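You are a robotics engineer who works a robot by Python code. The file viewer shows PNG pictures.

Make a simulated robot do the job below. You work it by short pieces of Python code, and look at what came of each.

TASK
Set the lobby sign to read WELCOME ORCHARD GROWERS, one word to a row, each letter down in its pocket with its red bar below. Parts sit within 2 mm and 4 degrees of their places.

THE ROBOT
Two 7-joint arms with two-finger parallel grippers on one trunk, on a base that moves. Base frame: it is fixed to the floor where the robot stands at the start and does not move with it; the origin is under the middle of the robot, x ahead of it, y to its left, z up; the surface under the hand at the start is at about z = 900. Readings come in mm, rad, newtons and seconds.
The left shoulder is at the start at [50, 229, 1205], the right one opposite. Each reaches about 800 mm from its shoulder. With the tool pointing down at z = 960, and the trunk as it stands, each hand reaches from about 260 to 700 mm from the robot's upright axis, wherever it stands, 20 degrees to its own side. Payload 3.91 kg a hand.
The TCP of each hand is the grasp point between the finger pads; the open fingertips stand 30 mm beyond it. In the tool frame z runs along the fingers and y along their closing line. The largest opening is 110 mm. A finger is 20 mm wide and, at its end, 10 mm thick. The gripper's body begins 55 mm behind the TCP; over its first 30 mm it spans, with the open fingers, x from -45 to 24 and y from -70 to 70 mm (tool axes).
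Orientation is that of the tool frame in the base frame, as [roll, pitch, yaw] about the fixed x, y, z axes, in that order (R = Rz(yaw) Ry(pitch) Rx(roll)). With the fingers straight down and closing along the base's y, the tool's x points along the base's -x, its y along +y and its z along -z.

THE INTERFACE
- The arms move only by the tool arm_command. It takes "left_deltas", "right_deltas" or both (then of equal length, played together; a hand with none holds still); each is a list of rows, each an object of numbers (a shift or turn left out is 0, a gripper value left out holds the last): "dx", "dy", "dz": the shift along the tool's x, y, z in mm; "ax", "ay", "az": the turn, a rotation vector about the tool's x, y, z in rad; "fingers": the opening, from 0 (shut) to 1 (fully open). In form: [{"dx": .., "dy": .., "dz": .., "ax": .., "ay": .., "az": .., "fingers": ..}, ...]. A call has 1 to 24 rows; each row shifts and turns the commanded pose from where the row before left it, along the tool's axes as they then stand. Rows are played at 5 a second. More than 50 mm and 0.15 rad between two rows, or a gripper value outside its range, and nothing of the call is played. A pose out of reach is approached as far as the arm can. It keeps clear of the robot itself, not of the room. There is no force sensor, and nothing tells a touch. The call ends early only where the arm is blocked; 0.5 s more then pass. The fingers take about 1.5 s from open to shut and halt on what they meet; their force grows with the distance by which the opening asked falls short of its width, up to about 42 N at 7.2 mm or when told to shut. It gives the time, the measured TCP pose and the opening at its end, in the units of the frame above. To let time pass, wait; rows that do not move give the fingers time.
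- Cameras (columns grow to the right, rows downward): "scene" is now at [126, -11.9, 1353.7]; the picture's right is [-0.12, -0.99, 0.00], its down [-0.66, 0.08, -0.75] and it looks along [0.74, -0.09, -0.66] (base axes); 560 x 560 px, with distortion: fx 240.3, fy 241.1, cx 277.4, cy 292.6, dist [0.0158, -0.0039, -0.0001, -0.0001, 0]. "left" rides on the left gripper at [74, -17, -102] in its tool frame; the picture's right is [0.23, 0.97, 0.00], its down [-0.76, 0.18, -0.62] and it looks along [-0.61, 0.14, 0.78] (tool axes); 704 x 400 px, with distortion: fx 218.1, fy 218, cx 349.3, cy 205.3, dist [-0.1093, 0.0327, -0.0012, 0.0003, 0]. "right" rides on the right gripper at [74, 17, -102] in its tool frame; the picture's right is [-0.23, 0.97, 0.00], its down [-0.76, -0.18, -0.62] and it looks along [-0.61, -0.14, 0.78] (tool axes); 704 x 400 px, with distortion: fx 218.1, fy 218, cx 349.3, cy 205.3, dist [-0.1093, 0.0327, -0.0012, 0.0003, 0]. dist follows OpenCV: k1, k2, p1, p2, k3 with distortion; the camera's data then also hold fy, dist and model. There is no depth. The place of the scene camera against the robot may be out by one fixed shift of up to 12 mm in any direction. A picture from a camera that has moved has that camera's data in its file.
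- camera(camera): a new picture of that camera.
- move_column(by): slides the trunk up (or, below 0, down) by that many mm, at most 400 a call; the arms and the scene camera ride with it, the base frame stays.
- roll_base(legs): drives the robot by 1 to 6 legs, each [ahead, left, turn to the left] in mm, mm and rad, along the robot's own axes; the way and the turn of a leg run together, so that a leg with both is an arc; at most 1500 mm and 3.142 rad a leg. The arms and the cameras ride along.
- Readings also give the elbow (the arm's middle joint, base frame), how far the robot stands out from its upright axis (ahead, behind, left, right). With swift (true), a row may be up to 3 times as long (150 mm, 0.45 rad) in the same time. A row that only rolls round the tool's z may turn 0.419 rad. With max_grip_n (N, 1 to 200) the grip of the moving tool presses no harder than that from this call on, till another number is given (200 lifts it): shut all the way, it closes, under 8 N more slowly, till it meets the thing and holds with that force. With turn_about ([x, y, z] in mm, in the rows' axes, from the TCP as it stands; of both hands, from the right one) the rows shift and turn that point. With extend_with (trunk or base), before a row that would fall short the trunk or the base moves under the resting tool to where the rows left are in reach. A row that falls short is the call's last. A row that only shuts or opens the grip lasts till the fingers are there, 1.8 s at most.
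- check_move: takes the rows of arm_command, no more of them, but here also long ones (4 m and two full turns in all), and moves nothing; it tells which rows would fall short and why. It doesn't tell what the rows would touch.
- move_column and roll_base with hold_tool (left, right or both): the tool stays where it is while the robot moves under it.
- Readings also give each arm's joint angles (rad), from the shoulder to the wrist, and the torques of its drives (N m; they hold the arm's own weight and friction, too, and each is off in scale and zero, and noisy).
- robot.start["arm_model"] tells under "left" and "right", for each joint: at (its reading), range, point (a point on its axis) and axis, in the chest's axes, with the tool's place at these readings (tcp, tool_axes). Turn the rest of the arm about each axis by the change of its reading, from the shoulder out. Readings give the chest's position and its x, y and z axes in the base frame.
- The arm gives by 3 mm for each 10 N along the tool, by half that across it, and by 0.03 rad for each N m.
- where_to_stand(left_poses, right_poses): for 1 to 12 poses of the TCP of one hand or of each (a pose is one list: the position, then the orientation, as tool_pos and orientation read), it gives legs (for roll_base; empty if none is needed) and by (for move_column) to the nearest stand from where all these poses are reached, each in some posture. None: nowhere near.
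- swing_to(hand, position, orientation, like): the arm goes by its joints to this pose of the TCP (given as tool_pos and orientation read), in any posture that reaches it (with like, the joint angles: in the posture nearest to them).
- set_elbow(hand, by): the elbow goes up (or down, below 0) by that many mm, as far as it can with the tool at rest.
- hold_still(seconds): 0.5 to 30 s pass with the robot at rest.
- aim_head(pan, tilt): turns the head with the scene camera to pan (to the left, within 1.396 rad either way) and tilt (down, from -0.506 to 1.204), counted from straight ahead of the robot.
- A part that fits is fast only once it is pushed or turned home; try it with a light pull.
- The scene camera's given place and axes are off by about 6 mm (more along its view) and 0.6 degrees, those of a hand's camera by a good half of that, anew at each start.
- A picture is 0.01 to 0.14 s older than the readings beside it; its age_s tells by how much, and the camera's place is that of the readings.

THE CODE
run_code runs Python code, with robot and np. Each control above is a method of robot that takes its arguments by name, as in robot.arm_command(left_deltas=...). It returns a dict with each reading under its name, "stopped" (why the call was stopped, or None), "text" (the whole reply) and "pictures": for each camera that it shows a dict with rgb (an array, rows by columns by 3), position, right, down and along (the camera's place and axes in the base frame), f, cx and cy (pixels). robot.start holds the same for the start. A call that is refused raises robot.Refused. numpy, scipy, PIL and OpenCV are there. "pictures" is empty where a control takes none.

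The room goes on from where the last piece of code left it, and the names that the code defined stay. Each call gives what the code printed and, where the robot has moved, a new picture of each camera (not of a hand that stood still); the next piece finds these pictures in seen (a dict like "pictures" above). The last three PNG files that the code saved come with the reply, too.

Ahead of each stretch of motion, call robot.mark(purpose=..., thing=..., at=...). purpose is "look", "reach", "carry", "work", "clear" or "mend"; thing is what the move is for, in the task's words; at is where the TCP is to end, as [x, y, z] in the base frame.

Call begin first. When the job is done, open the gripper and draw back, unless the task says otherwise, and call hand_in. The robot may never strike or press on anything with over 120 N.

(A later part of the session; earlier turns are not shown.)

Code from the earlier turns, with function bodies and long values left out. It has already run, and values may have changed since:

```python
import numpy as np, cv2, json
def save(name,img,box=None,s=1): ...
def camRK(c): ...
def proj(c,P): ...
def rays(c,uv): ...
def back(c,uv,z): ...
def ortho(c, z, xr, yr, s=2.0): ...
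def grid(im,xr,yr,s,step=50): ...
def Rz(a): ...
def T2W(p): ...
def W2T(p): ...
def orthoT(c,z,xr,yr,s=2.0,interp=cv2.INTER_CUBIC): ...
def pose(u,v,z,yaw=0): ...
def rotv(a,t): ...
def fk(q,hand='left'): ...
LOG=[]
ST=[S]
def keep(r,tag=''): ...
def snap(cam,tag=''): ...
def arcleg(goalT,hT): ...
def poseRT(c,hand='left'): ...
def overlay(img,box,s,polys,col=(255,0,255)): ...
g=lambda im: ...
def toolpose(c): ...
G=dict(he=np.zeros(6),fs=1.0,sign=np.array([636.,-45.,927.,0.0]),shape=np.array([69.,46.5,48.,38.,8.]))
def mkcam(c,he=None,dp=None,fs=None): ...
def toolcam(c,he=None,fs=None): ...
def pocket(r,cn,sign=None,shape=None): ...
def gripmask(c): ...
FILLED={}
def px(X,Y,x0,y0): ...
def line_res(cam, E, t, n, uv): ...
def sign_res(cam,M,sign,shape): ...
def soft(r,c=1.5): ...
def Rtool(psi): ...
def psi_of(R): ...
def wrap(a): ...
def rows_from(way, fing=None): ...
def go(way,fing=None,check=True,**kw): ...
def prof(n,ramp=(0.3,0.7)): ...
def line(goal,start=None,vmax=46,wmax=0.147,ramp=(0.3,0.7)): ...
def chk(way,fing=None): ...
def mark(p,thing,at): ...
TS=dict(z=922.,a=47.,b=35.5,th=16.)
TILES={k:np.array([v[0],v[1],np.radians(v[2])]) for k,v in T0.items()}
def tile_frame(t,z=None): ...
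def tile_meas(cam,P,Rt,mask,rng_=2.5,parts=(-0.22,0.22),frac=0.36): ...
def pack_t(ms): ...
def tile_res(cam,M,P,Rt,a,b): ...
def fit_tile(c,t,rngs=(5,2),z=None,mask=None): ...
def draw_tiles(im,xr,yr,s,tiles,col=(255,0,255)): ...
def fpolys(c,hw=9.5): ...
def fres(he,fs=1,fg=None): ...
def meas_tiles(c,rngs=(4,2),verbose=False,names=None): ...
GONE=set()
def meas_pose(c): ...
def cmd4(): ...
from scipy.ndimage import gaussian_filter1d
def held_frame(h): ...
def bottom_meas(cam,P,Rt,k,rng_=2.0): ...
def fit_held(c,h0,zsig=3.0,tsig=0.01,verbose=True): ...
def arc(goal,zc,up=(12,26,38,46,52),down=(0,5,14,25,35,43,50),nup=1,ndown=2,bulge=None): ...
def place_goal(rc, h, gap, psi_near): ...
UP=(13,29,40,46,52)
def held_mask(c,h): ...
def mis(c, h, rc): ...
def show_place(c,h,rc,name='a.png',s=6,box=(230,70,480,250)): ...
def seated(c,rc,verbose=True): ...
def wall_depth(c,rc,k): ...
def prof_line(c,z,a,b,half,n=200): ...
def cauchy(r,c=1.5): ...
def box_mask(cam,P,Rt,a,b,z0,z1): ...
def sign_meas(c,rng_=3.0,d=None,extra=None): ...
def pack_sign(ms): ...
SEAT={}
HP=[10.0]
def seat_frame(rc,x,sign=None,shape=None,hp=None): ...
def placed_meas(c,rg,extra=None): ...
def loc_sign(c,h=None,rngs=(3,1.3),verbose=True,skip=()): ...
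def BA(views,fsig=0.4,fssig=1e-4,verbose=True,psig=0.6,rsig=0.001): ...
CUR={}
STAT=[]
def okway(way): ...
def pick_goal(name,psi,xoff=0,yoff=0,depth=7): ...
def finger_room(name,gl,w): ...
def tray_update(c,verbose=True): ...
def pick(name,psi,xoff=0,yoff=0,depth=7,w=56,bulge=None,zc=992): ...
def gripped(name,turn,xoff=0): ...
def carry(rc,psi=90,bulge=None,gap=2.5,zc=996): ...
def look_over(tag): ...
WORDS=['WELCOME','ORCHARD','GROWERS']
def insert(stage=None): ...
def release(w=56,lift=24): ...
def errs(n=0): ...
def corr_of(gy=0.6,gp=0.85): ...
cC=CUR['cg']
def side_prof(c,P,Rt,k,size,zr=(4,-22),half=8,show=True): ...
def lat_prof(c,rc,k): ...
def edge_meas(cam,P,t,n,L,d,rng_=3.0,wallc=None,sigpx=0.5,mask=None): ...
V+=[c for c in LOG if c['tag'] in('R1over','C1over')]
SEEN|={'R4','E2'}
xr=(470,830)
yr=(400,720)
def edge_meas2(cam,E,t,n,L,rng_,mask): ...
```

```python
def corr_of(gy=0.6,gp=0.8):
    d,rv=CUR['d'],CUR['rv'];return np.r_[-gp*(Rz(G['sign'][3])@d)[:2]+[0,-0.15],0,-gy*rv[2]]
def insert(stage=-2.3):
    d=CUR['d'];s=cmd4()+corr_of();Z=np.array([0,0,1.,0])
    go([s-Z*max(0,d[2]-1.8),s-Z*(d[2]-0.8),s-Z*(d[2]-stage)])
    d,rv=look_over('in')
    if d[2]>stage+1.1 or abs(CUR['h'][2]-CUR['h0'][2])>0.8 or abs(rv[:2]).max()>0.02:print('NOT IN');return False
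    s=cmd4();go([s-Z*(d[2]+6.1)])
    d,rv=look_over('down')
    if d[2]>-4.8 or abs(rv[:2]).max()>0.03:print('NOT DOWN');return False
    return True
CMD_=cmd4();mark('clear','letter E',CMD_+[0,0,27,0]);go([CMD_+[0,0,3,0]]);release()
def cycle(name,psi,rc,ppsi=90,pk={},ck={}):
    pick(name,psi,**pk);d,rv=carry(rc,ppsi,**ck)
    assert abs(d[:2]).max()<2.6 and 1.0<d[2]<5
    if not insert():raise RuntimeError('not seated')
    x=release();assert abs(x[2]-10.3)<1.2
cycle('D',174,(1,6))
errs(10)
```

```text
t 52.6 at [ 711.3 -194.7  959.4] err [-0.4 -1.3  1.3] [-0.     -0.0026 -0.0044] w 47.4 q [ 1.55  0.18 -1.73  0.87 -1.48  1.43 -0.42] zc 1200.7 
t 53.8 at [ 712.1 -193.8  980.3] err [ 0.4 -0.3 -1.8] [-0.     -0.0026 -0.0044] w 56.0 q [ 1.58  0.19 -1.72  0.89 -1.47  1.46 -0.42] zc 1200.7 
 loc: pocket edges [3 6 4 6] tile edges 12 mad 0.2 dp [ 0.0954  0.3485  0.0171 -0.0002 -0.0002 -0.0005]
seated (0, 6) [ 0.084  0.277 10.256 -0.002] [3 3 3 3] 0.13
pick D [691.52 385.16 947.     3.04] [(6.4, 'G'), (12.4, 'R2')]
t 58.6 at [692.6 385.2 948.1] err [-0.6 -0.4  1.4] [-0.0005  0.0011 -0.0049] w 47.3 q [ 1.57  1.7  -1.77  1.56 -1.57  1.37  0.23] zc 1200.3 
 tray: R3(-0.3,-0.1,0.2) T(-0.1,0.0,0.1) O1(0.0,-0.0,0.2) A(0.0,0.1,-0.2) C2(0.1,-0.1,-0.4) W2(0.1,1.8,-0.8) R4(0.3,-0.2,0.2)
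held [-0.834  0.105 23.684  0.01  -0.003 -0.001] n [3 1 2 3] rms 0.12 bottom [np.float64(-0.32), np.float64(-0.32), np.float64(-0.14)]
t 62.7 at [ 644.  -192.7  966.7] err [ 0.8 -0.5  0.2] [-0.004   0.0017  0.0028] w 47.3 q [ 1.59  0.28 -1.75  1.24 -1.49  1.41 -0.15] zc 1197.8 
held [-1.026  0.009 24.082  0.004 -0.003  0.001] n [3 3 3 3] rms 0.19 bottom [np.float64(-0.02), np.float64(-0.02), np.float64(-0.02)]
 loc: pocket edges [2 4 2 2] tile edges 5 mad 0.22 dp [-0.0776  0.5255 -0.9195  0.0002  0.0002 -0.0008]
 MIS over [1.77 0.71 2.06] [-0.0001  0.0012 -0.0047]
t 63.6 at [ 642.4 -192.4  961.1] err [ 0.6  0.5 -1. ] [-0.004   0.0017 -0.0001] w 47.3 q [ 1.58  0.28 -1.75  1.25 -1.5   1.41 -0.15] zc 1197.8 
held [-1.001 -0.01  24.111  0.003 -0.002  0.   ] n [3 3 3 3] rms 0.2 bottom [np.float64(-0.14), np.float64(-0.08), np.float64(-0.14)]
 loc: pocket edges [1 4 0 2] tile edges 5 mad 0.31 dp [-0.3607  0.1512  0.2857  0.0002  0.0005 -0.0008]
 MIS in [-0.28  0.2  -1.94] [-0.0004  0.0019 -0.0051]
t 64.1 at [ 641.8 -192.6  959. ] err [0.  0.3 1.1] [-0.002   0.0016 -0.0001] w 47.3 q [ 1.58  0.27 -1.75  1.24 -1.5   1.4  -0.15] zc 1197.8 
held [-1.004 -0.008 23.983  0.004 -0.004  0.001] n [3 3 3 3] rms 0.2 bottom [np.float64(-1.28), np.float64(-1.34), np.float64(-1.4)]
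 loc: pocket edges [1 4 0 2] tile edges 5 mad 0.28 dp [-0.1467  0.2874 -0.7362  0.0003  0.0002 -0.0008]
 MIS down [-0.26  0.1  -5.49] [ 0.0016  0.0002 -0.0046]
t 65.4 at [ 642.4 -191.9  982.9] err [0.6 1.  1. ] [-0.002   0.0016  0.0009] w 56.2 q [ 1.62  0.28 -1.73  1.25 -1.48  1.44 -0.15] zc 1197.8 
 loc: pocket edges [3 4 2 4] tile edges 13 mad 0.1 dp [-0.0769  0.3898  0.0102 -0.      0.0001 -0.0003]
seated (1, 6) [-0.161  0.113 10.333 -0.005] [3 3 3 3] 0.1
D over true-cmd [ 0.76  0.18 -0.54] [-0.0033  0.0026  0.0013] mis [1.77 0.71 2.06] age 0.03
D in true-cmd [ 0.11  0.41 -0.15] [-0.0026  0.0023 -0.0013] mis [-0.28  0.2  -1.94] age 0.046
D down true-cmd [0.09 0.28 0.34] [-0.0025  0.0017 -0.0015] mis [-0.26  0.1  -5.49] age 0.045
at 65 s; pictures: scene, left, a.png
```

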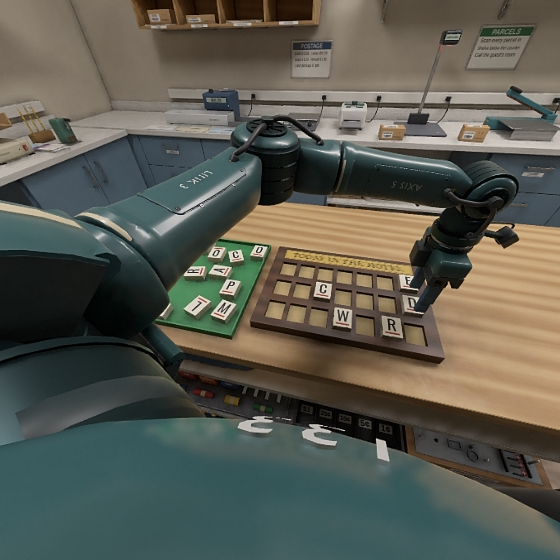

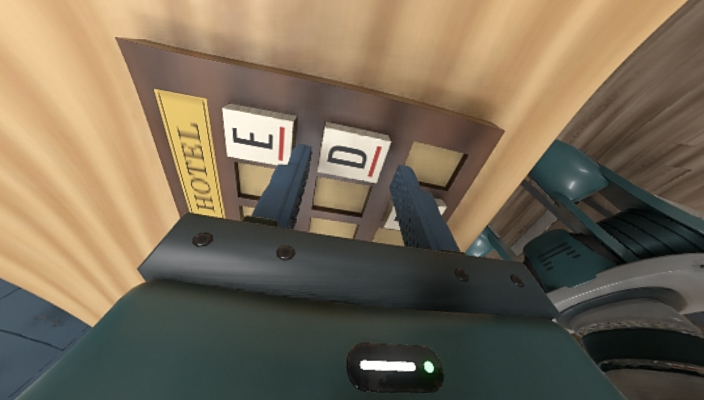

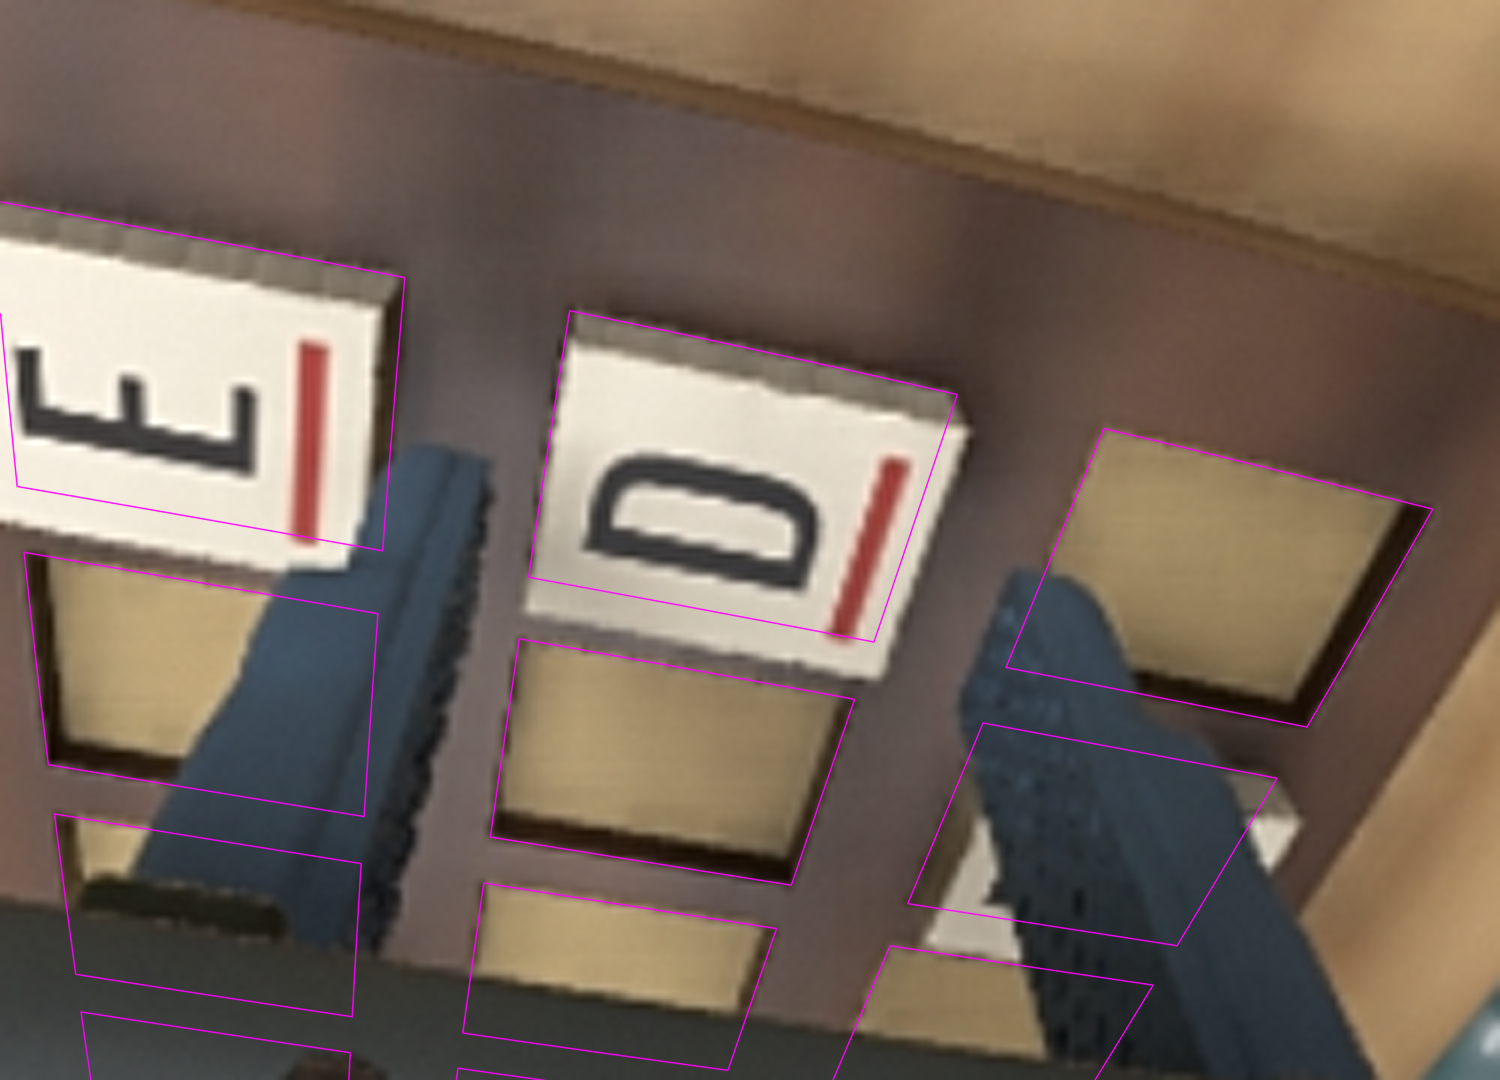

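```python
for nm,ps in(('A',179),('R2',194)):
    for xo in(-6,-3,0,3,6):
        for yo in(0,1.5,-1.5):
            gl,_=pick_goal(nm,ps,xo,yo);print(nm,xo,yo,finger_room(nm,gl,56))
cD=[c for c in LOG if c['tag']=='Dgrip'][-1]
xr=(560,830);yr=(150,700)
save('a.png',draw_tiles(grid(orthoT(mkcam(cD),TS['z'],xr,yr,2.6),xr,yr,2.6),xr,yr,2.6,{k:t for k,t in TILES.items() if k not in GONE}))
```

```text
A -6 0 [(-1.5, 'R2'), (10.4, 'P')]
A -6 1.5 [(-0.0, 'R2'), (10.4, 'P')]
A -6 -1.5 [(-2.9, 'R2'), (10.4, 'P')]
A -3 0 [(-0.7, 'R2'), (13.4, 'P')]
A -3 1.5 [(0.7, 'R2'), (13.4, 'P')]
A -3 -1.5 [(-2.2, 'R2'), (13.4, 'P')]
A 0 0 [(0.1, 'R2'), (16.4, 'P')]
A 0 1.5 [(1.5, 'R2'), (16.4, 'P')]
A 0 -1.5 [(-1.4, 'R2'), (16.4, 'P')]
A 3 0 [(0.8, 'R2'), (19.4, 'P')]
A 3 1.5 [(2.3, 'R2'), (19.4, 'P')]
A 3 -1.5 [(-0.6, 'R2'), (19.4, 'P')]
A 6 0 [(1.6, 'R2'), (22.4, 'P')]
A 6 1.5 [(3.1, 'R2'), (22.4, 'P')]
A 6 -1.5 [(0.2, 'R2'), (22.4, 'P')]
R2 -6 0 [(64.4, 'G'), (-1.9, 'A')]
R2 -6 1.5 [(63.0, 'A'), (-2.9, 'A')]
R2 -6 -1.5 [(63.0, 'G'), (-0.5, 'A')]
R2 -3 0 [(63.3, 'G'), (-1.7, 'A')]
R2 -3 1.5 [(63.0, 'A'), (-3.1, 'A')]
R2 -3 -1.5 [(61.9, 'G'), (-0.7, 'A')]
R2 0 0 [(62.2, 'G'), (-1.9, 'A')]
R2 0 1.5 [(63.0, 'A'), (-2.9, 'A')]
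R2 0 -1.5 [(60.8, 'G'), (-0.5, 'A')]
R2 3 0 [(61.2, 'G'), (-1.7, 'A')]
R2 3 1.5 [(62.6, 'G'), (-3.1, 'A')]
R2 3 -1.5 [(59.8, 'G'), (-0.2, 'A')]
R2 6 0 [(60.1, 'G'), (-0.9, 'A')]
R2 6 1.5 [(61.5, 'G'), (-2.3, 'A')]
R2 6 -1.5 [(58.7, 'G'), (0.5, 'A')]
at 65 s; pictures: a.png
```

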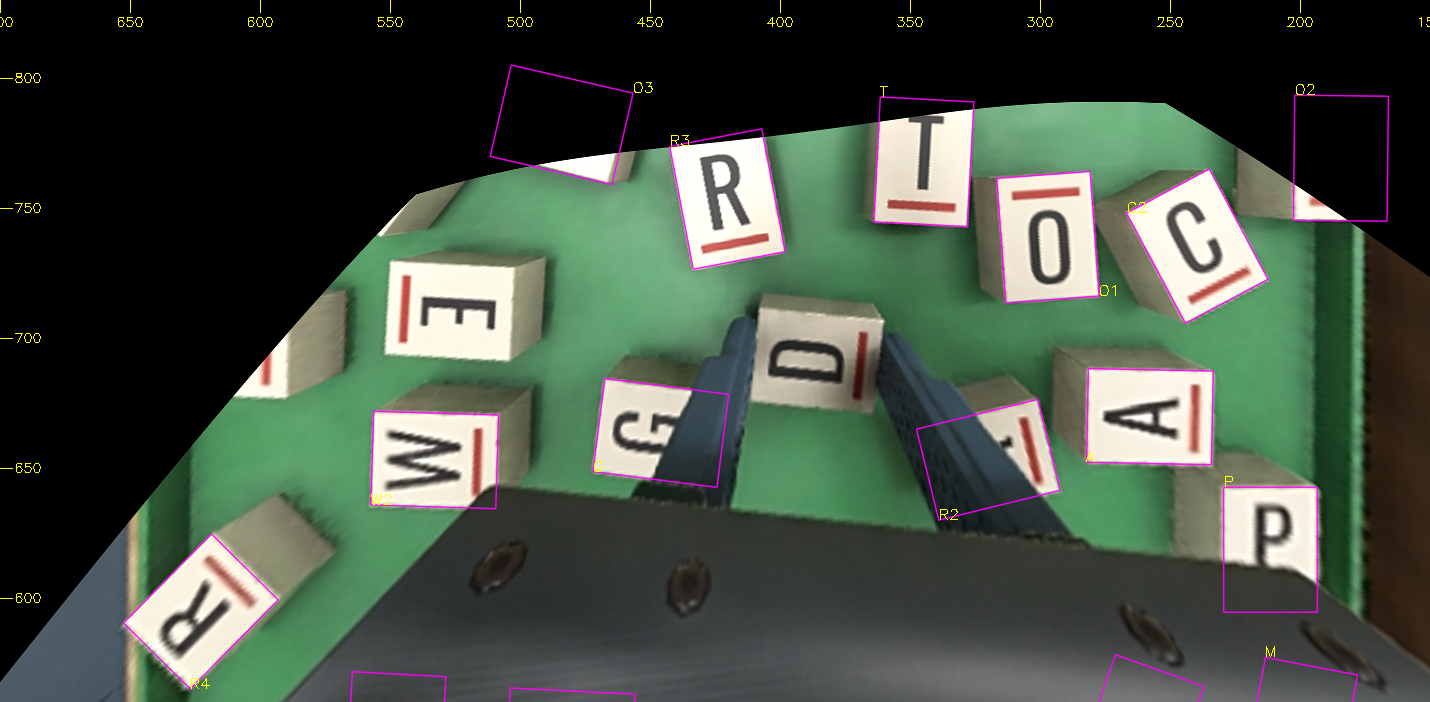

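```python
TILES['E3']=np.array([711,527,np.radians(-92)]);o=fit_tile(cD,TILES['E3'],(4,2));print(o[0],len(o[2]));TILES['E3']=o[0];SEEN.add('E3')
def gripped(name,turn,xoff=0):
    c=snap('left',name+'grip');GONE.add(name);CUR.clear();CUR.update(name=name,cg=c)
    assert 45<ST[0]['left_width']<49.5
    tray_update(c);z0=mkcam(c)['p'][2]-TS['z']
    CUR['h']=fit_held(c,np.array([-xoff,0,z0,turn,0,0]),0.6);h0=CUR['h0']=CUR['h'].copy();h0[4:]=0;h0[3]=turn+0.003;h0[1]=0;h0[0]-=0.1;h0[2]+=0.2
def carry(rc,psi=90,bulge=None,gap=2.5,zc=996):
    gl=place_goal(rc,CUR['h0'],gap,np.radians(psi));off=np.array([-1.2+(-gl[1])*0.006,-0.2,-0.3,0]);way=arc(gl-off,zc,up=UP,bulge=bulge);okway(way)
    assert rc not in FILLED and WORDS[rc[0]][rc[1]]==CUR['name'][0]
    mark('carry','letter '+CUR['name'][0],gl-[0,0,gap+6,0]);CUR['rc']=rc
    go(way);return look_over('over')
OFFP=np.array([-1.0,-0.3,0.6,0])
n=len(STAT)
cycle('A',179,(1,4),pk=dict(xoff=7,yoff=1.3))
save('b.png',CUR['cg']['rgb'],(180,60,520,250),4)
cycle('R2',194,(1,5))
errs(n)
```

```text
[710.36516542 526.99126666  -1.62409425] 8
pick A [676.72 256.28 947.     3.12] [(3.1, 'R2'), (23.4, 'P')]
t 69.9 at [677.6 257.1 946.5] err [-0.1  0.5  0.1] [-0.0025  0.0041 -0.0012] w 47.6 q [ 1.54  1.54 -1.77  1.81 -1.62  1.35  0.73] zc 1208.1 
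 tray: C2(0.0,0.0,-0.2) N(0.3,0.2,-0.0) G(-0.0,0.0,0.2)
held [-6.829  0.059 22.407 -0.001 -0.003  0.006] n [3 0 1 3] rms 0.13 bottom [np.float64(-0.38), np.float64(-0.32), np.float64(-0.32)]
t 73.6 at [ 642.9 -105.1  965.6] err [-0.6 -0.7  0.4] [ 0.0031  0.0046 -0.0017] w 47.3 q [ 1.52  0.56 -1.68  1.55 -1.61  1.44 -0.12] zc 1212.9 
held [-7.133  0.022 22.993 -0.004 -0.003  0.003] n [3 3 3 3] rms 0.19 bottom [np.float64(-0.02), np.float64(-0.02), np.float64(-0.08)]
 loc: pocket edges [ 6 10  7 10] tile edges 13 mad 0.37 dp [-0.0642 -0.8288  0.1101 -0.0002  0.0008  0.0001]
 MIS over [ 0.9  -0.85  2.57] [ 0.0058  0.0012 -0.0086]
t 74.4 at [ 641.1 -104.8  964.1] err [-1.6 -0.9  3.8] [0.003  0.0026 0.0021] w 47.3 q [ 1.52  0.56 -1.68  1.56 -1.61  1.44 -0.1 ] zc 1213.0 
held [-7.142  0.014 23.01  -0.003 -0.003  0.003] n [3 3 3 3] rms 0.2 bottom [np.float64(-0.08), np.float64(0.04), np.float64(-0.14)]
 loc: pocket edges [ 8 10  7 11] tile edges 12 mad 0.34 dp [ 0.89    0.0939 -1.1752  0.0003  0.0007  0.0002]
 MIS in [-0.64 -0.04  0.11] [ 0.0064 -0.0003  0.0003]
NOT IN
Traceback (most recent call last):
  File "code39", line 15, in <module>
    cycle('A',179,(1,4),pk=dict(xoff=7,yoff=1.3))
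    ~~~~~^^^^^^^^^^^^^^^^^^^^^^^^^^^^^^^^^^^^^^^^
  File "code37", line 17, in cycle
    if not insert():raise RuntimeError('not seated')
                    ^^^^^^^^^^^^^^^^^^^^^^^^^^^^^^^^
RuntimeError: not seated
at 74 s; pictures: scene, left, a.png
```

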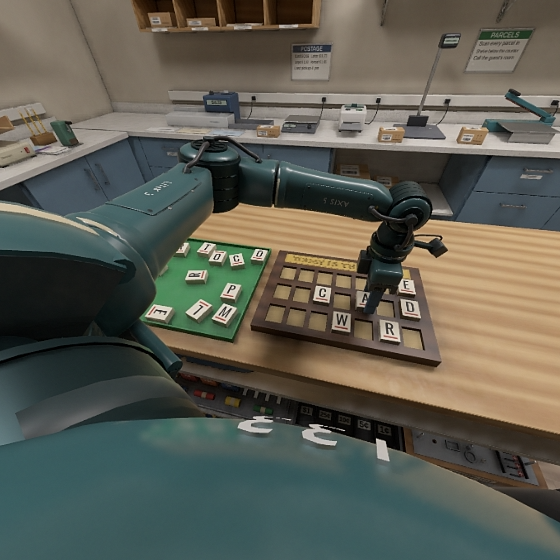

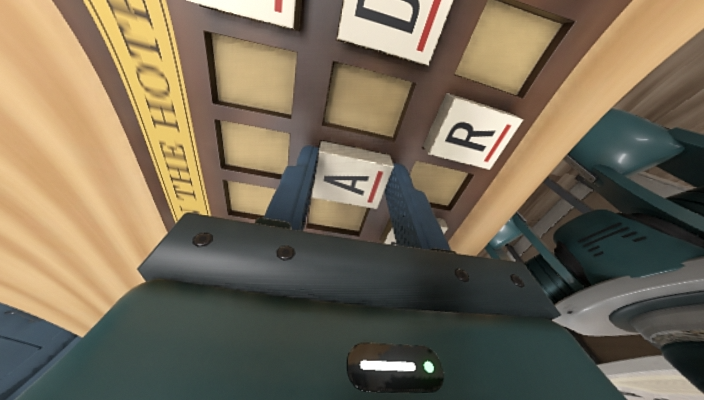

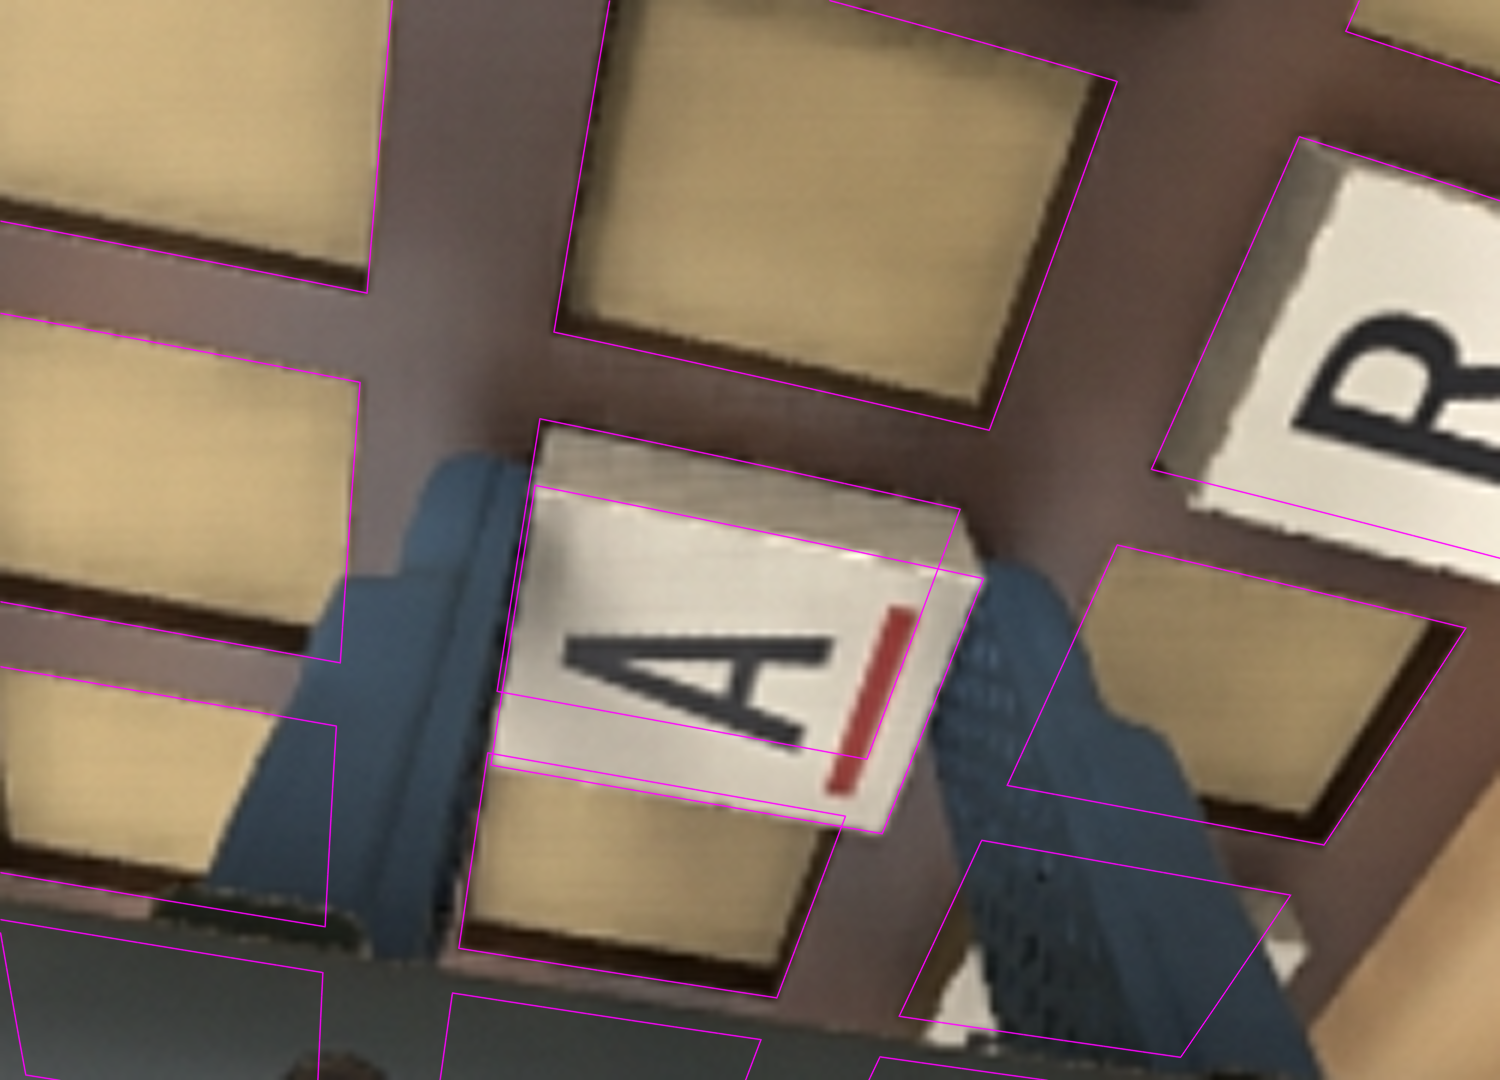

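```python
s=cmd4();mark('mend','letter A',s-[0,0,3,0])
s2=s+[0.55,0,0,0]
go([s2+[0,0,2.4,0],s2+[0,0,2.4,0],s2]);d,rv=look_over('in2')
```

```text
t 75.4 at [ 642.  -105.   960.6] err [-1.4 -1.1  0.3] [0.003  0.0026 0.0021] w 47.3 q [ 1.51  0.57 -1.68  1.56 -1.62  1.43 -0.1 ] zc 1212.9 
held [-7.058 -0.095 22.858  0.    -0.001  0.   ] n [2 3 3 3] rms 0.15 bottom [np.float64(-0.26), np.float64(-0.32), np.float64(-0.32)]
 loc: pocket edges [7 9 7 9] tile edges 12 mad 0.4 dp [-0.0407  0.0356 -0.4918  0.0004  0.0005 -0.0014]
 MIS in2 [-0.39  0.57 -3.14] [0.0035 0.0035 0.0029]
at 75 s; pictures: scene, left, a.png
```

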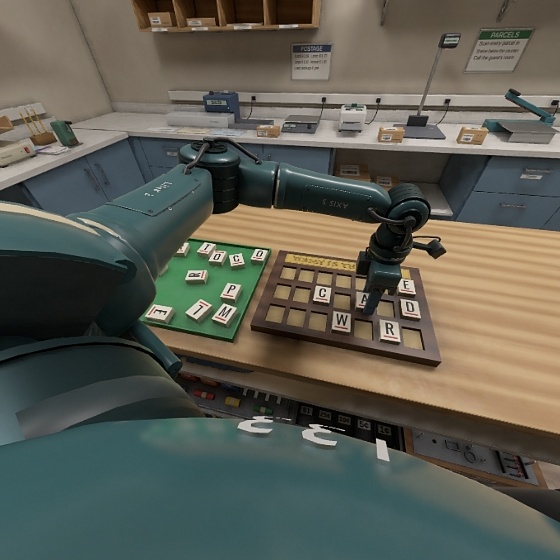

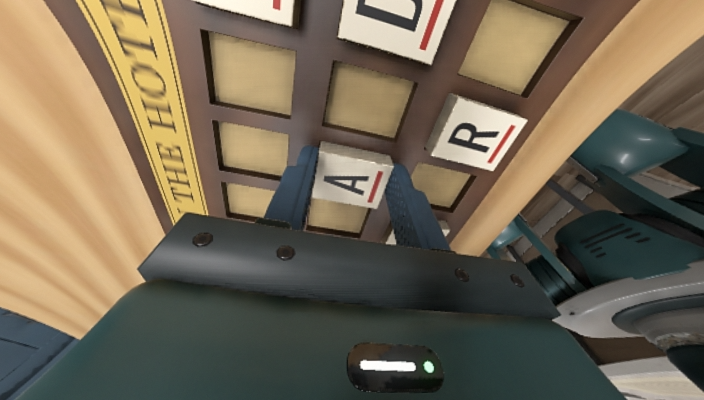

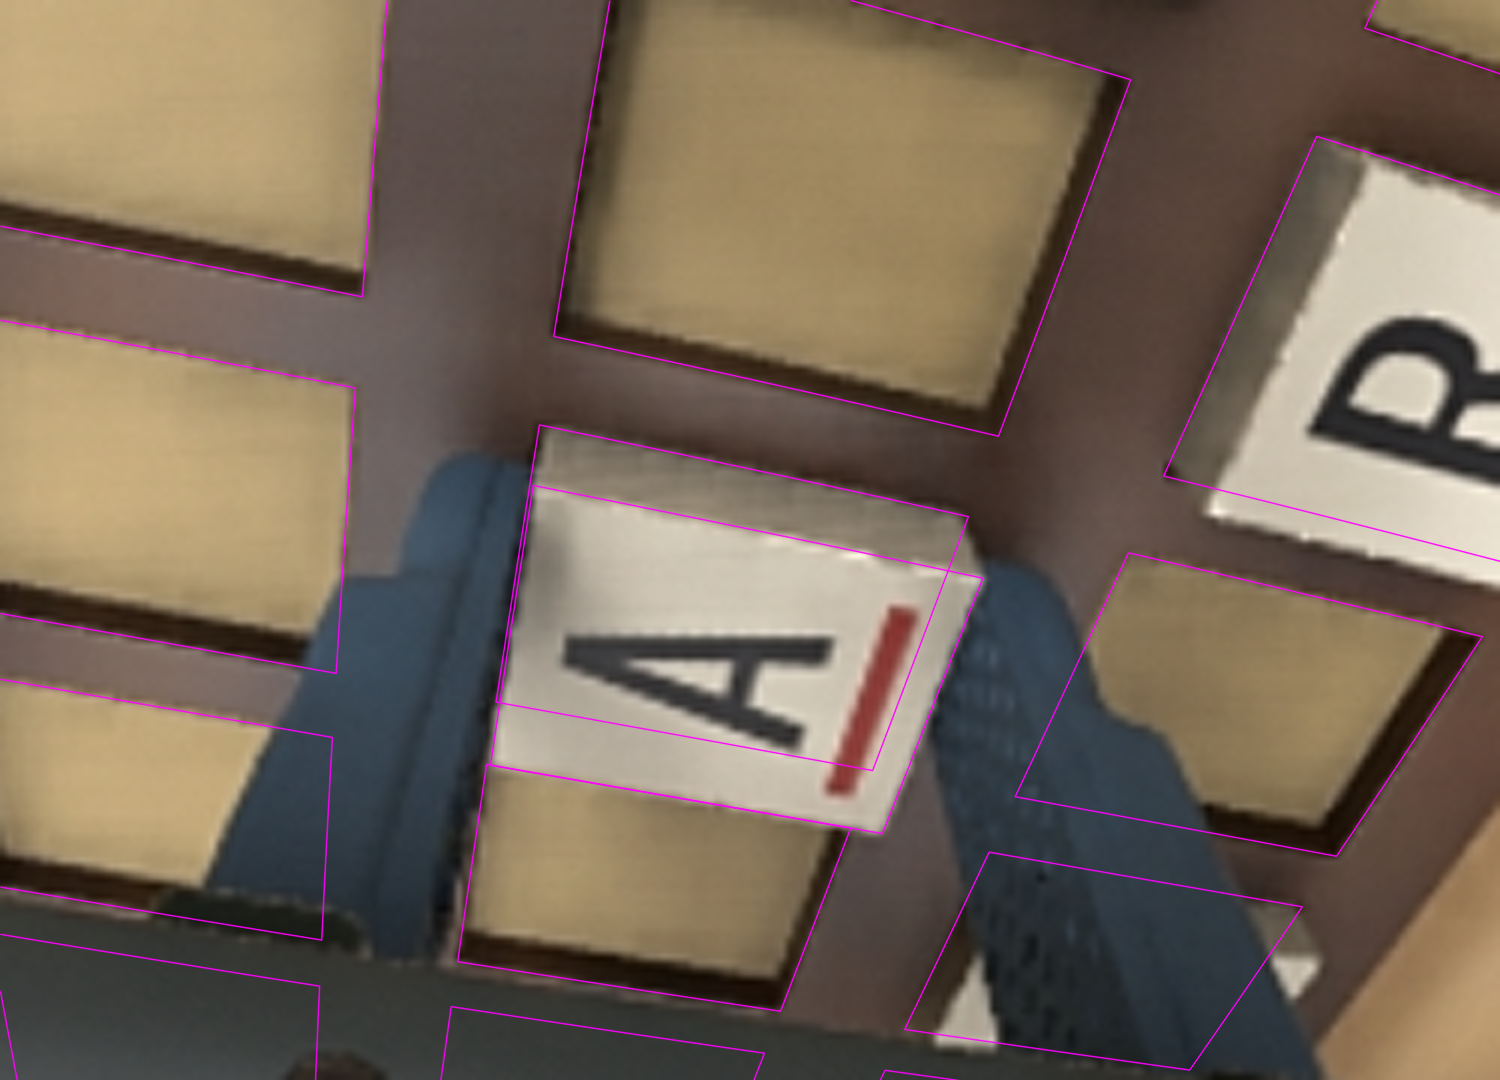

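```python
Z=np.array([0,0,1.,0])
mark('carry','letter A',cmd4()-3*Z);go([cmd4()-Z*(CUR['d'][2]+6.1)]);d,rv=look_over('down');assert d[2]<-4.8
release()
def corr_of(first=True):
    d,rv=CUR['d'],CUR['rv'];e=(Rz(G['sign'][3])@d)[:2]
    if first:return np.r_[(-e[0]+0.14)/1.35,(-e[1]-0.22)/1.12,0,-0.6*rv[2]]
    return np.r_[-e[0]/1.3,-e[1]/1.15,0,-0.6*rv[2]]
def margin(d,rv): return max(abs(d[0])+18*abs(rv[2]),abs(d[1])+24*abs(rv[2]))
def insert():
    d=CUR['d'];s=cmd4()+corr_of()
    go([s-Z*(d[2]-0.9)*0.6,s-Z*(d[2]-0.9)]);d,rv=look_over('near')
    if margin(d,rv)<0.45:
        s=cmd4();go([s-Z*(d[2]+1.2),s-Z*(d[2]+4),s-Z*(d[2]+6.1)])
    else:
        s=cmd4()+corr_of(False);go([s,s-Z*(d[2]-0.2),s-Z*(d[2]+2.0)]);d,rv=look_over('in')
        if d[2]>-1.0 or abs(CUR['h'][2]-CUR['h0'][2])>0.9 or abs(rv[:2]).max()>0.02:print('NOT IN');return False
        go([cmd4()-Z*(d[2]+6.1)])
    d,rv=look_over('down')
    if d[2]>-4.8 or abs(rv[:2]).max()>0.03:print('NOT DOWN');return False
    return True
n=len(STAT)
cycle('R2',194,(1,5))
errs(n-4)
```

```text
t 75.9 at [ 642.6 -103.8  956. ] err [-0.7  0.1 -1.3] [0.003  0.0046 0.0021] w 47.3 q [ 1.51  0.56 -1.68  1.56 -1.62  1.43 -0.1 ] zc 1212.9 
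held [-7.055 -0.103 22.814  0.    -0.002  0.   ] n [2 3 3 3] rms 0.14 bottom [np.float64(-1.22), np.float64(-1.22), np.float64(-1.16)]
 loc: pocket edges [ 7  9  7 10] tile edges 12 mad 0.27 dp [-0.0978 -0.5362  0.1874  0.      0.      0.0006]
 MIS down [-0.35  0.58 -5.2 ] [0.0056 0.0037 0.0031]
t 77.2 at [ 641.7 -103.7  982.3] err [-1.6  0.2  1. ] [0.001  0.0026 0.0041] w 56.2 q [ 1.55  0.57 -1.66  1.57 -1.59  1.47 -0.1 ] zc 1212.9 
 loc: pocket edges [ 6 10  8 10] tile edges 22 mad 0.44 dp [ 0.6451  0.2302  0.313   0.0005  0.0005 -0.001 ]
seated (1, 4) [-0.42   0.788 10.342  0.002] [3 3 3 3] 0.08
pick R2 [653.17 319.88 947.     3.38] [(62.2, 'G'), (43.3, 'O1')]
t 82.2 at [653.7 319.3 946. ] err [-0.5 -0.9 -0.4] [-0.0027  0.0045 -0.0016] w 47.3 q [ 1.52  1.72 -1.74  1.84 -1.62  1.35  0.83] zc 1204.1 
 tray: O1(0.1,-0.0,-0.1) C2(-0.0,-0.0,-0.1) N(0.3,0.1,-0.1) G(-0.1,-0.0,0.2)
held [ 0.06  -0.048 22.259  0.002 -0.     0.   ] n [1 1 0 3] rms 0.0 bottom [np.float64(-0.62)]
t 86.4 at [ 643.6 -145.2  966.3] err [ 0.7 -0.6  1.3] [ 0.002  -0.0016 -0.0017] w 47.0 q [ 1.52  0.44 -1.65  1.43 -1.61  1.47 -0.12] zc 1206.0 
held [-0.255 -0.009 22.682  0.005 -0.003  0.001] n [2 3 3 3] rms 0.17 bottom [np.float64(0.1), np.float64(0.16), np.float64(0.16)]
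 loc: pocket edges [6 3 3 5] tile edges 23 mad 0.36 dp [-0.2092  0.1676 -0.7211 -0.0004 -0.0005 -0.0004]
 MIS over [ 1.3  -0.41  3.16] [ 0.0039 -0.0036 -0.0007]
t 87.2 at [ 640.9 -144.9  962.5] err [-1.1 -0.6 -0.3] [ 0.002  -0.0016 -0.0021] w 47.0 q [ 1.51  0.44 -1.65  1.43 -1.61  1.46 -0.11] zc 1206.0 
held [-0.29   0.054 22.746  0.004 -0.003  0.001] n [3 3 3 3] rms 0.2 bottom [np.float64(-0.02), np.float64(0.04), np.float64(0.1)]
 loc: pocket edges [5 3 3 5] tile edges 23 mad 0.41 dp [ 0.2981  0.4231 -0.4941 -0.0003 -0.0004 -0.0001]
 MIS near [-0.29  0.36 -0.72] [ 0.0045 -0.003  -0.0012]
t 88.1 at [ 641.6 -144.5  957.8] err [-0.5 -0.1  0.4] [ 0.003  -0.0036  0.0019] w 47.0 q [ 1.5   0.44 -1.66  1.44 -1.62  1.45 -0.11] zc 1206.1 
held [-0.275 -0.035 22.64   0.003 -0.003  0.001] n [2 3 3 3] rms 0.17 bottom [np.float64(-1.04), np.float64(-0.98), np.float64(-0.98)]
 loc: pocket edges [6 2 3 5] tile edges 23 mad 0.46 dp [-0.7164  0.2227 -0.436  -0.0003 -0.0006 -0.0013]
 MIS down [-0.49  0.61 -5.46] [ 0.0048 -0.0054 -0.0007]
t 89.7 at [ 639.9 -143.9  982.6] err [-2.2  0.5  1.2] [-0.0019  0.0046 -0.0001] w 56.2 q [ 1.54  0.45 -1.63  1.45 -1.59  1.49 -0.11] zc 1206.0 
 loc: pocket edges [6 2 3 4] tile edges 36 mad 0.31 dp [ 0.2234  0.3444 -0.6695 -0.0001 -0.0002 -0.0003]
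seated (1, 5) [-0.608  0.661 10.044  0.002] [3 3 3 3] 0.14
A over true-cmd [ 0.44 -1.43  0.13] [ 0.003   0.0042 -0.0021] mis [ 0.9  -0.85  2.57] age 0.029
A in true-cmd [-0.38 -1.17  2.55] [0.0034 0.0029 0.0011] mis [-0.64 -0.04  0.11] age 0.027
A in2 true-cmd [-0.71 -0.42 -0.83] [0.0028 0.0037 0.0004] mis [-0.39  0.57 -3.14] age 0.026
A down true-cmd [-0.66 -0.46  0.01] [0.0038 0.0041 0.0009] mis [-0.35  0.58 -5.2 ] age 0.025
R2 over true-cmd [ 0.83 -0.93  0.58] [ 0.0013 -0.0025 -0.0025] mis [ 1.3  -0.41  3.16] age 0.04
R2 near true-cmd [ 0.2  -0.38 -0.97] [ 0.0014 -0.0016 -0.0027] mis [-0.29  0.36 -0.72] age 0.039
R2 down true-cmd [-0.18 -0.11 -0.44] [ 0.0016 -0.0041 -0.001 ] mis [-0.49  0.61 -5.46] age 0.038
at 90 s; pictures: scene, left, a.png
```

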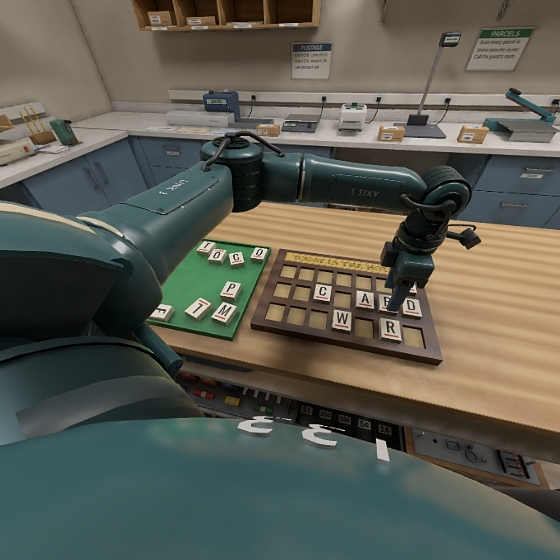

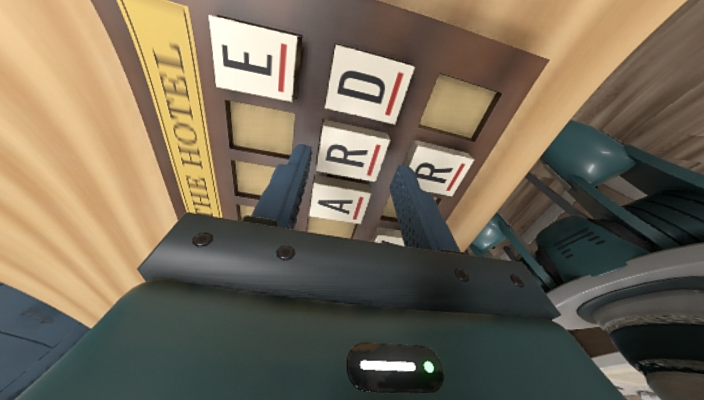

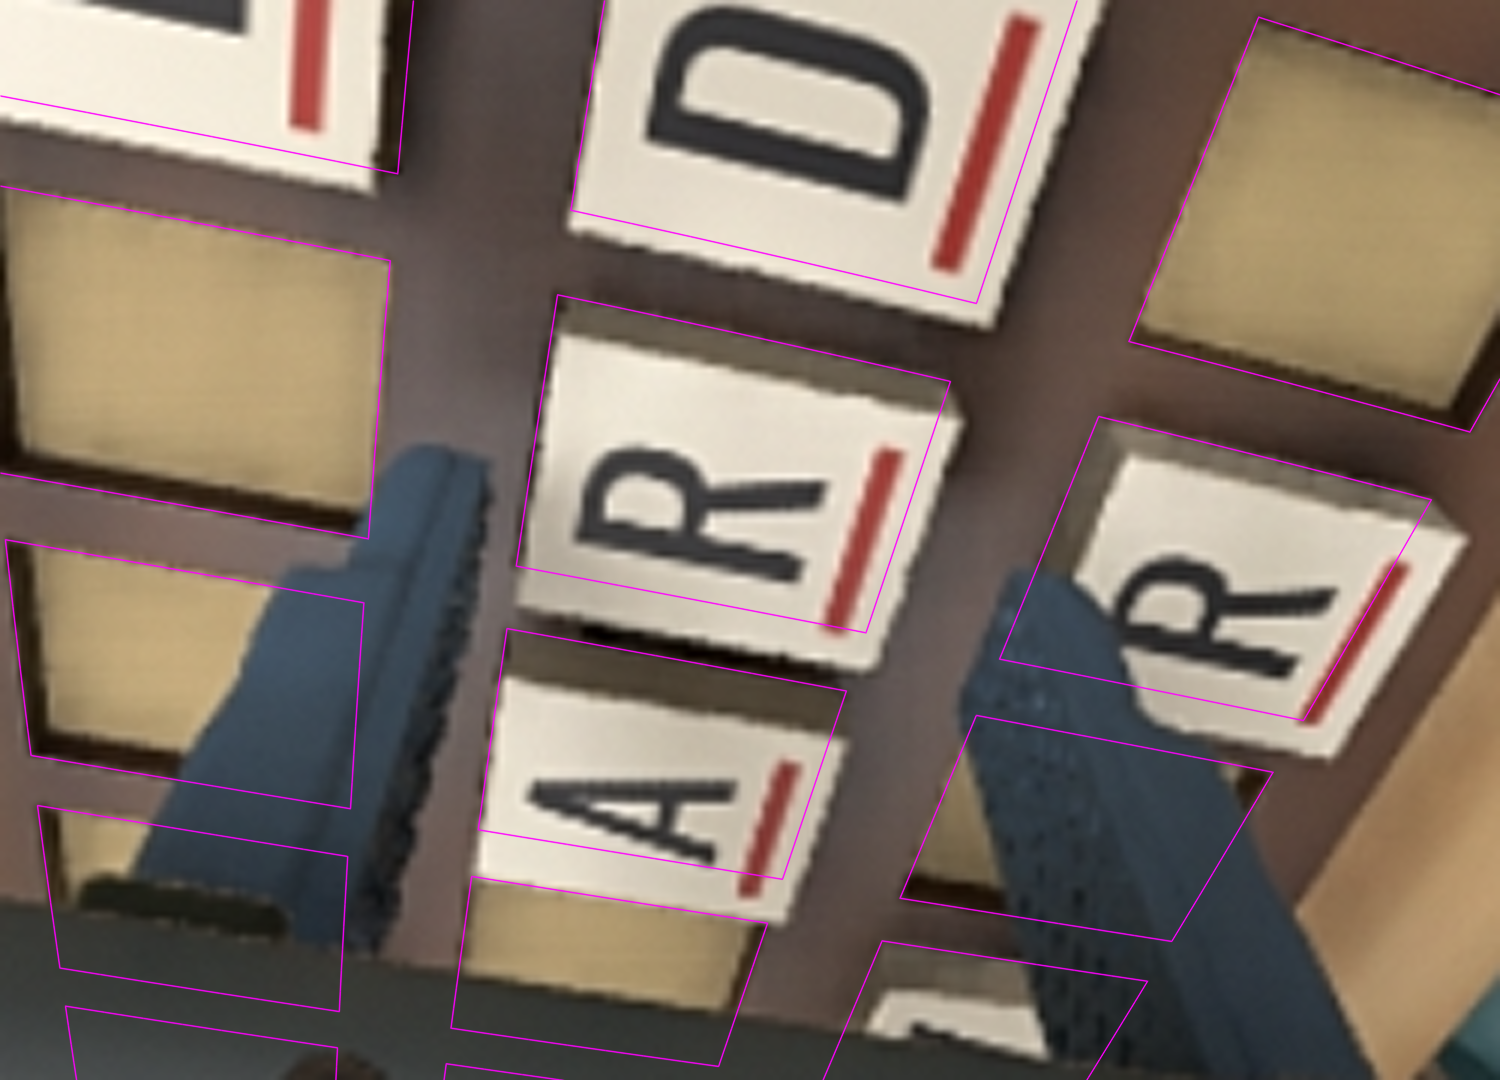

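```python
def fixhp_BA(views):
    BA(views)
def rt_dirs(p):
    x,y,h=ST[0]['robot x, y, heading'];sh=W2T(np.array([x,y,0])+Rz(h)@[50,229,0])[:2];r=p[:2]-sh;r/=np.linalg.norm(r);return r,np.array([r[1],-r[0]])
HOFF=[np.zeros(2)]
def carry(rc,psi=90,bulge=None,gap=2.8,zc=996):
    gl=place_goal(rc,CUR['h0'],gap,np.radians(psi));r_,t_=rt_dirs(gl)
    off=np.r_[np.array([-0.7+(-gl[1])*0.008,-0.6])+HOFF[0]+0.8*r_+0.2*t_,0,0];way=arc(gl-off,zc,up=UP,bulge=bulge);okway(way)
    assert rc not in FILLED and WORDS[rc[0]][rc[1]]==CUR['name'][0]
    mark('carry','letter '+CUR['name'][0],gl-[0,0,gap+5.6,0]);CUR['rc']=rc
    go(way);return look_over('over')
def corr_of(first=True):
    d,rv=CUR['d'],CUR['rv'];e=-(Rz(G['sign'][3])@d)[:2]
    if not first:return np.r_[e/1.3,0,-0.6*rv[2]]
    r_,t_=rt_dirs(cmd4());a,b=e@r_,e@t_
    a=a+0.1 if a>-0.15 else min(-0.1,a*0.8+0.5)
    b=b*0.9 if b>0 else b*0.7
    print(' corr radial %.2f tang %.2f'%(a,b));return np.r_[a*r_+b*t_,0,-0.6*rv[2]]
BA(V[:3]+V[5:]);print({k:v.round(2).tolist() for k,v in SEAT.items()})
```

```text
he [-4.972  -2.2506  1.3937 -0.0082  0.0003  0.0062  1.    ] 
 sd [0.2457 0.1319 0.6123 0.0003 0.0004 0.0006 0.0001] 
sign [643.4416 -50.5495 923.4353  -0.0089  69.1165  47.0349  49.1568  37.0857] 
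 sd [0.161 0.225 0.603 0.001 0.055 0.035 0.044 0.034] 
fg,tile,hp [  9.48   1.37  29.98 924.01  47.99  36.05  11.19] [0.12 0.19 0.4  0.59 0.04 0.03 0.09] mad 0.33
{(2, 3): [0.57, -0.7, 0.0], (2, 5): [-0.42, -0.53, 0.0], (1, 2): [0.45, -0.47, -0.0], (0, 6): [0.16, -0.04, -0.01], (1, 6): [-0.04, -0.25, -0.0], (1, 4): [-0.26, 0.36, 0.01], (1, 5): [-0.39, 0.19, -0.0]}
at 90 s; pictures: none, as the robot has not moved
```

```python
def cycle(name,psi,rc,ppsi=90,pk={},ck={}):
    pick(name,psi,**pk);d,rv=carry(rc,ppsi,**ck)
    assert abs(d[:2]).max()<3.2 and 1.0<d[2]<5.5
    if not insert():raise RuntimeError('not seated')
    x=release();assert abs(x[2]-10.4)<1.3
n=len(STAT)
cycle('M',80,(0,5))
cycle('E1',1,(2,4),pk=dict(bulge=(30,0)),ck=dict(bulge=(40,0)))
errs(n)
```

```text
pick M [550.23 200.12 947.01   1.38] [(4.1, 'P'), (34.4, 'L')]
t 93.7 at [550.  201.5 947.9] err [-1.2  1.1  1.5] [0.0013 0.0014 0.0046] w 47.3 q [ 1.44  1.67 -1.72  2.34 -1.76  1.36 -0.6 ] zc 1206.0 
 tray: C2(-0.2,0.2,-0.1)
held [ 0.293 -0.093 24.249  0.003  0.001  0.003] n [2 3 3 3] rms 0.06 bottom [np.float64(-0.02), np.float64(0.04), np.float64(0.1)]
t 96.9 at [ 708.  -143.5  966.6] err [-2.7  0.3 -0.1] [ 0.002  -0.0016 -0.0058] w 47.3 q [ 1.51  0.38 -1.64  1.13 -1.58  1.47 -0.36] zc 1207.5 
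held [ 0.169  0.038 24.517  0.003 -0.003  0.002] n [3 3 3 3] rms 0.17 bottom [np.float64(-0.02), np.float64(0.1), np.float64(0.22)]
 loc: pocket edges [2 6 5 2] tile edges 28 mad 0.34 dp [ 0.4933 -0.4563 -0.1346  0.0004  0.0007  0.0001]
 MIS over [-2.61  0.57  2.47] [ 0.0046 -0.0019 -0.007 ]
 corr radial 2.54 tang -0.77
t 97.5 at [ 711.2 -146.6  965. ] err [-2.1 -1.9 -0.1] [0.002  0.0006 0.001 ] w 47.3 q [ 1.51  0.37 -1.64  1.1  -1.58  1.46 -0.36] zc 1207.5 
held [ 0.178  0.045 24.533  0.002 -0.002  0.001] n [3 3 3 3] rms 0.16 bottom [np.float64(0.04), np.float64(0.1), np.float64(0.22)]
 loc: pocket edges [2 6 2 2] tile edges 28 mad 0.35 dp [ 0.9033  0.0595 -0.7187  0.0003  0.0002 -0.0002]
 MIS near [ 0.45 -0.39  0.46] [ 0.0036 -0.0007  0.0021]
t 98.4 at [ 711.  -145.6  963.2] err [-1.9 -1.2  0.5] [0.002  0.0006 0.0023] w 47.3 q [ 1.51  0.37 -1.64  1.1  -1.58  1.46 -0.36] zc 1207.5 
held [ 0.169  0.051 24.55   0.003 -0.002  0.001] n [3 3 3 3] rms 0.16 bottom [np.float64(0.04), np.float64(0.04), np.float64(0.22)]
 loc: pocket edges [3 6 2 2] tile edges 28 mad 0.32 dp [ 0.5316 -0.4322  0.1697  0.0005  0.0004 -0.0012]
 MIS in [ 0.32 -0.16 -0.16] [ 0.0044 -0.0013  0.0028]
NOT IN
Traceback (most recent call last):
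  File "code43", line 8, in <module>
    cycle('M',80,(0,5))
    ~~~~~^^^^^^^^^^^^^^
  File "code43", line 5, in cycle
    if not insert():raise RuntimeError('not seated')
                    ^^^^^^^^^^^^^^^^^^^^^^^^^^^^^^^^
RuntimeError: not seated
at 98 s; pictures: scene, left, a.png
```

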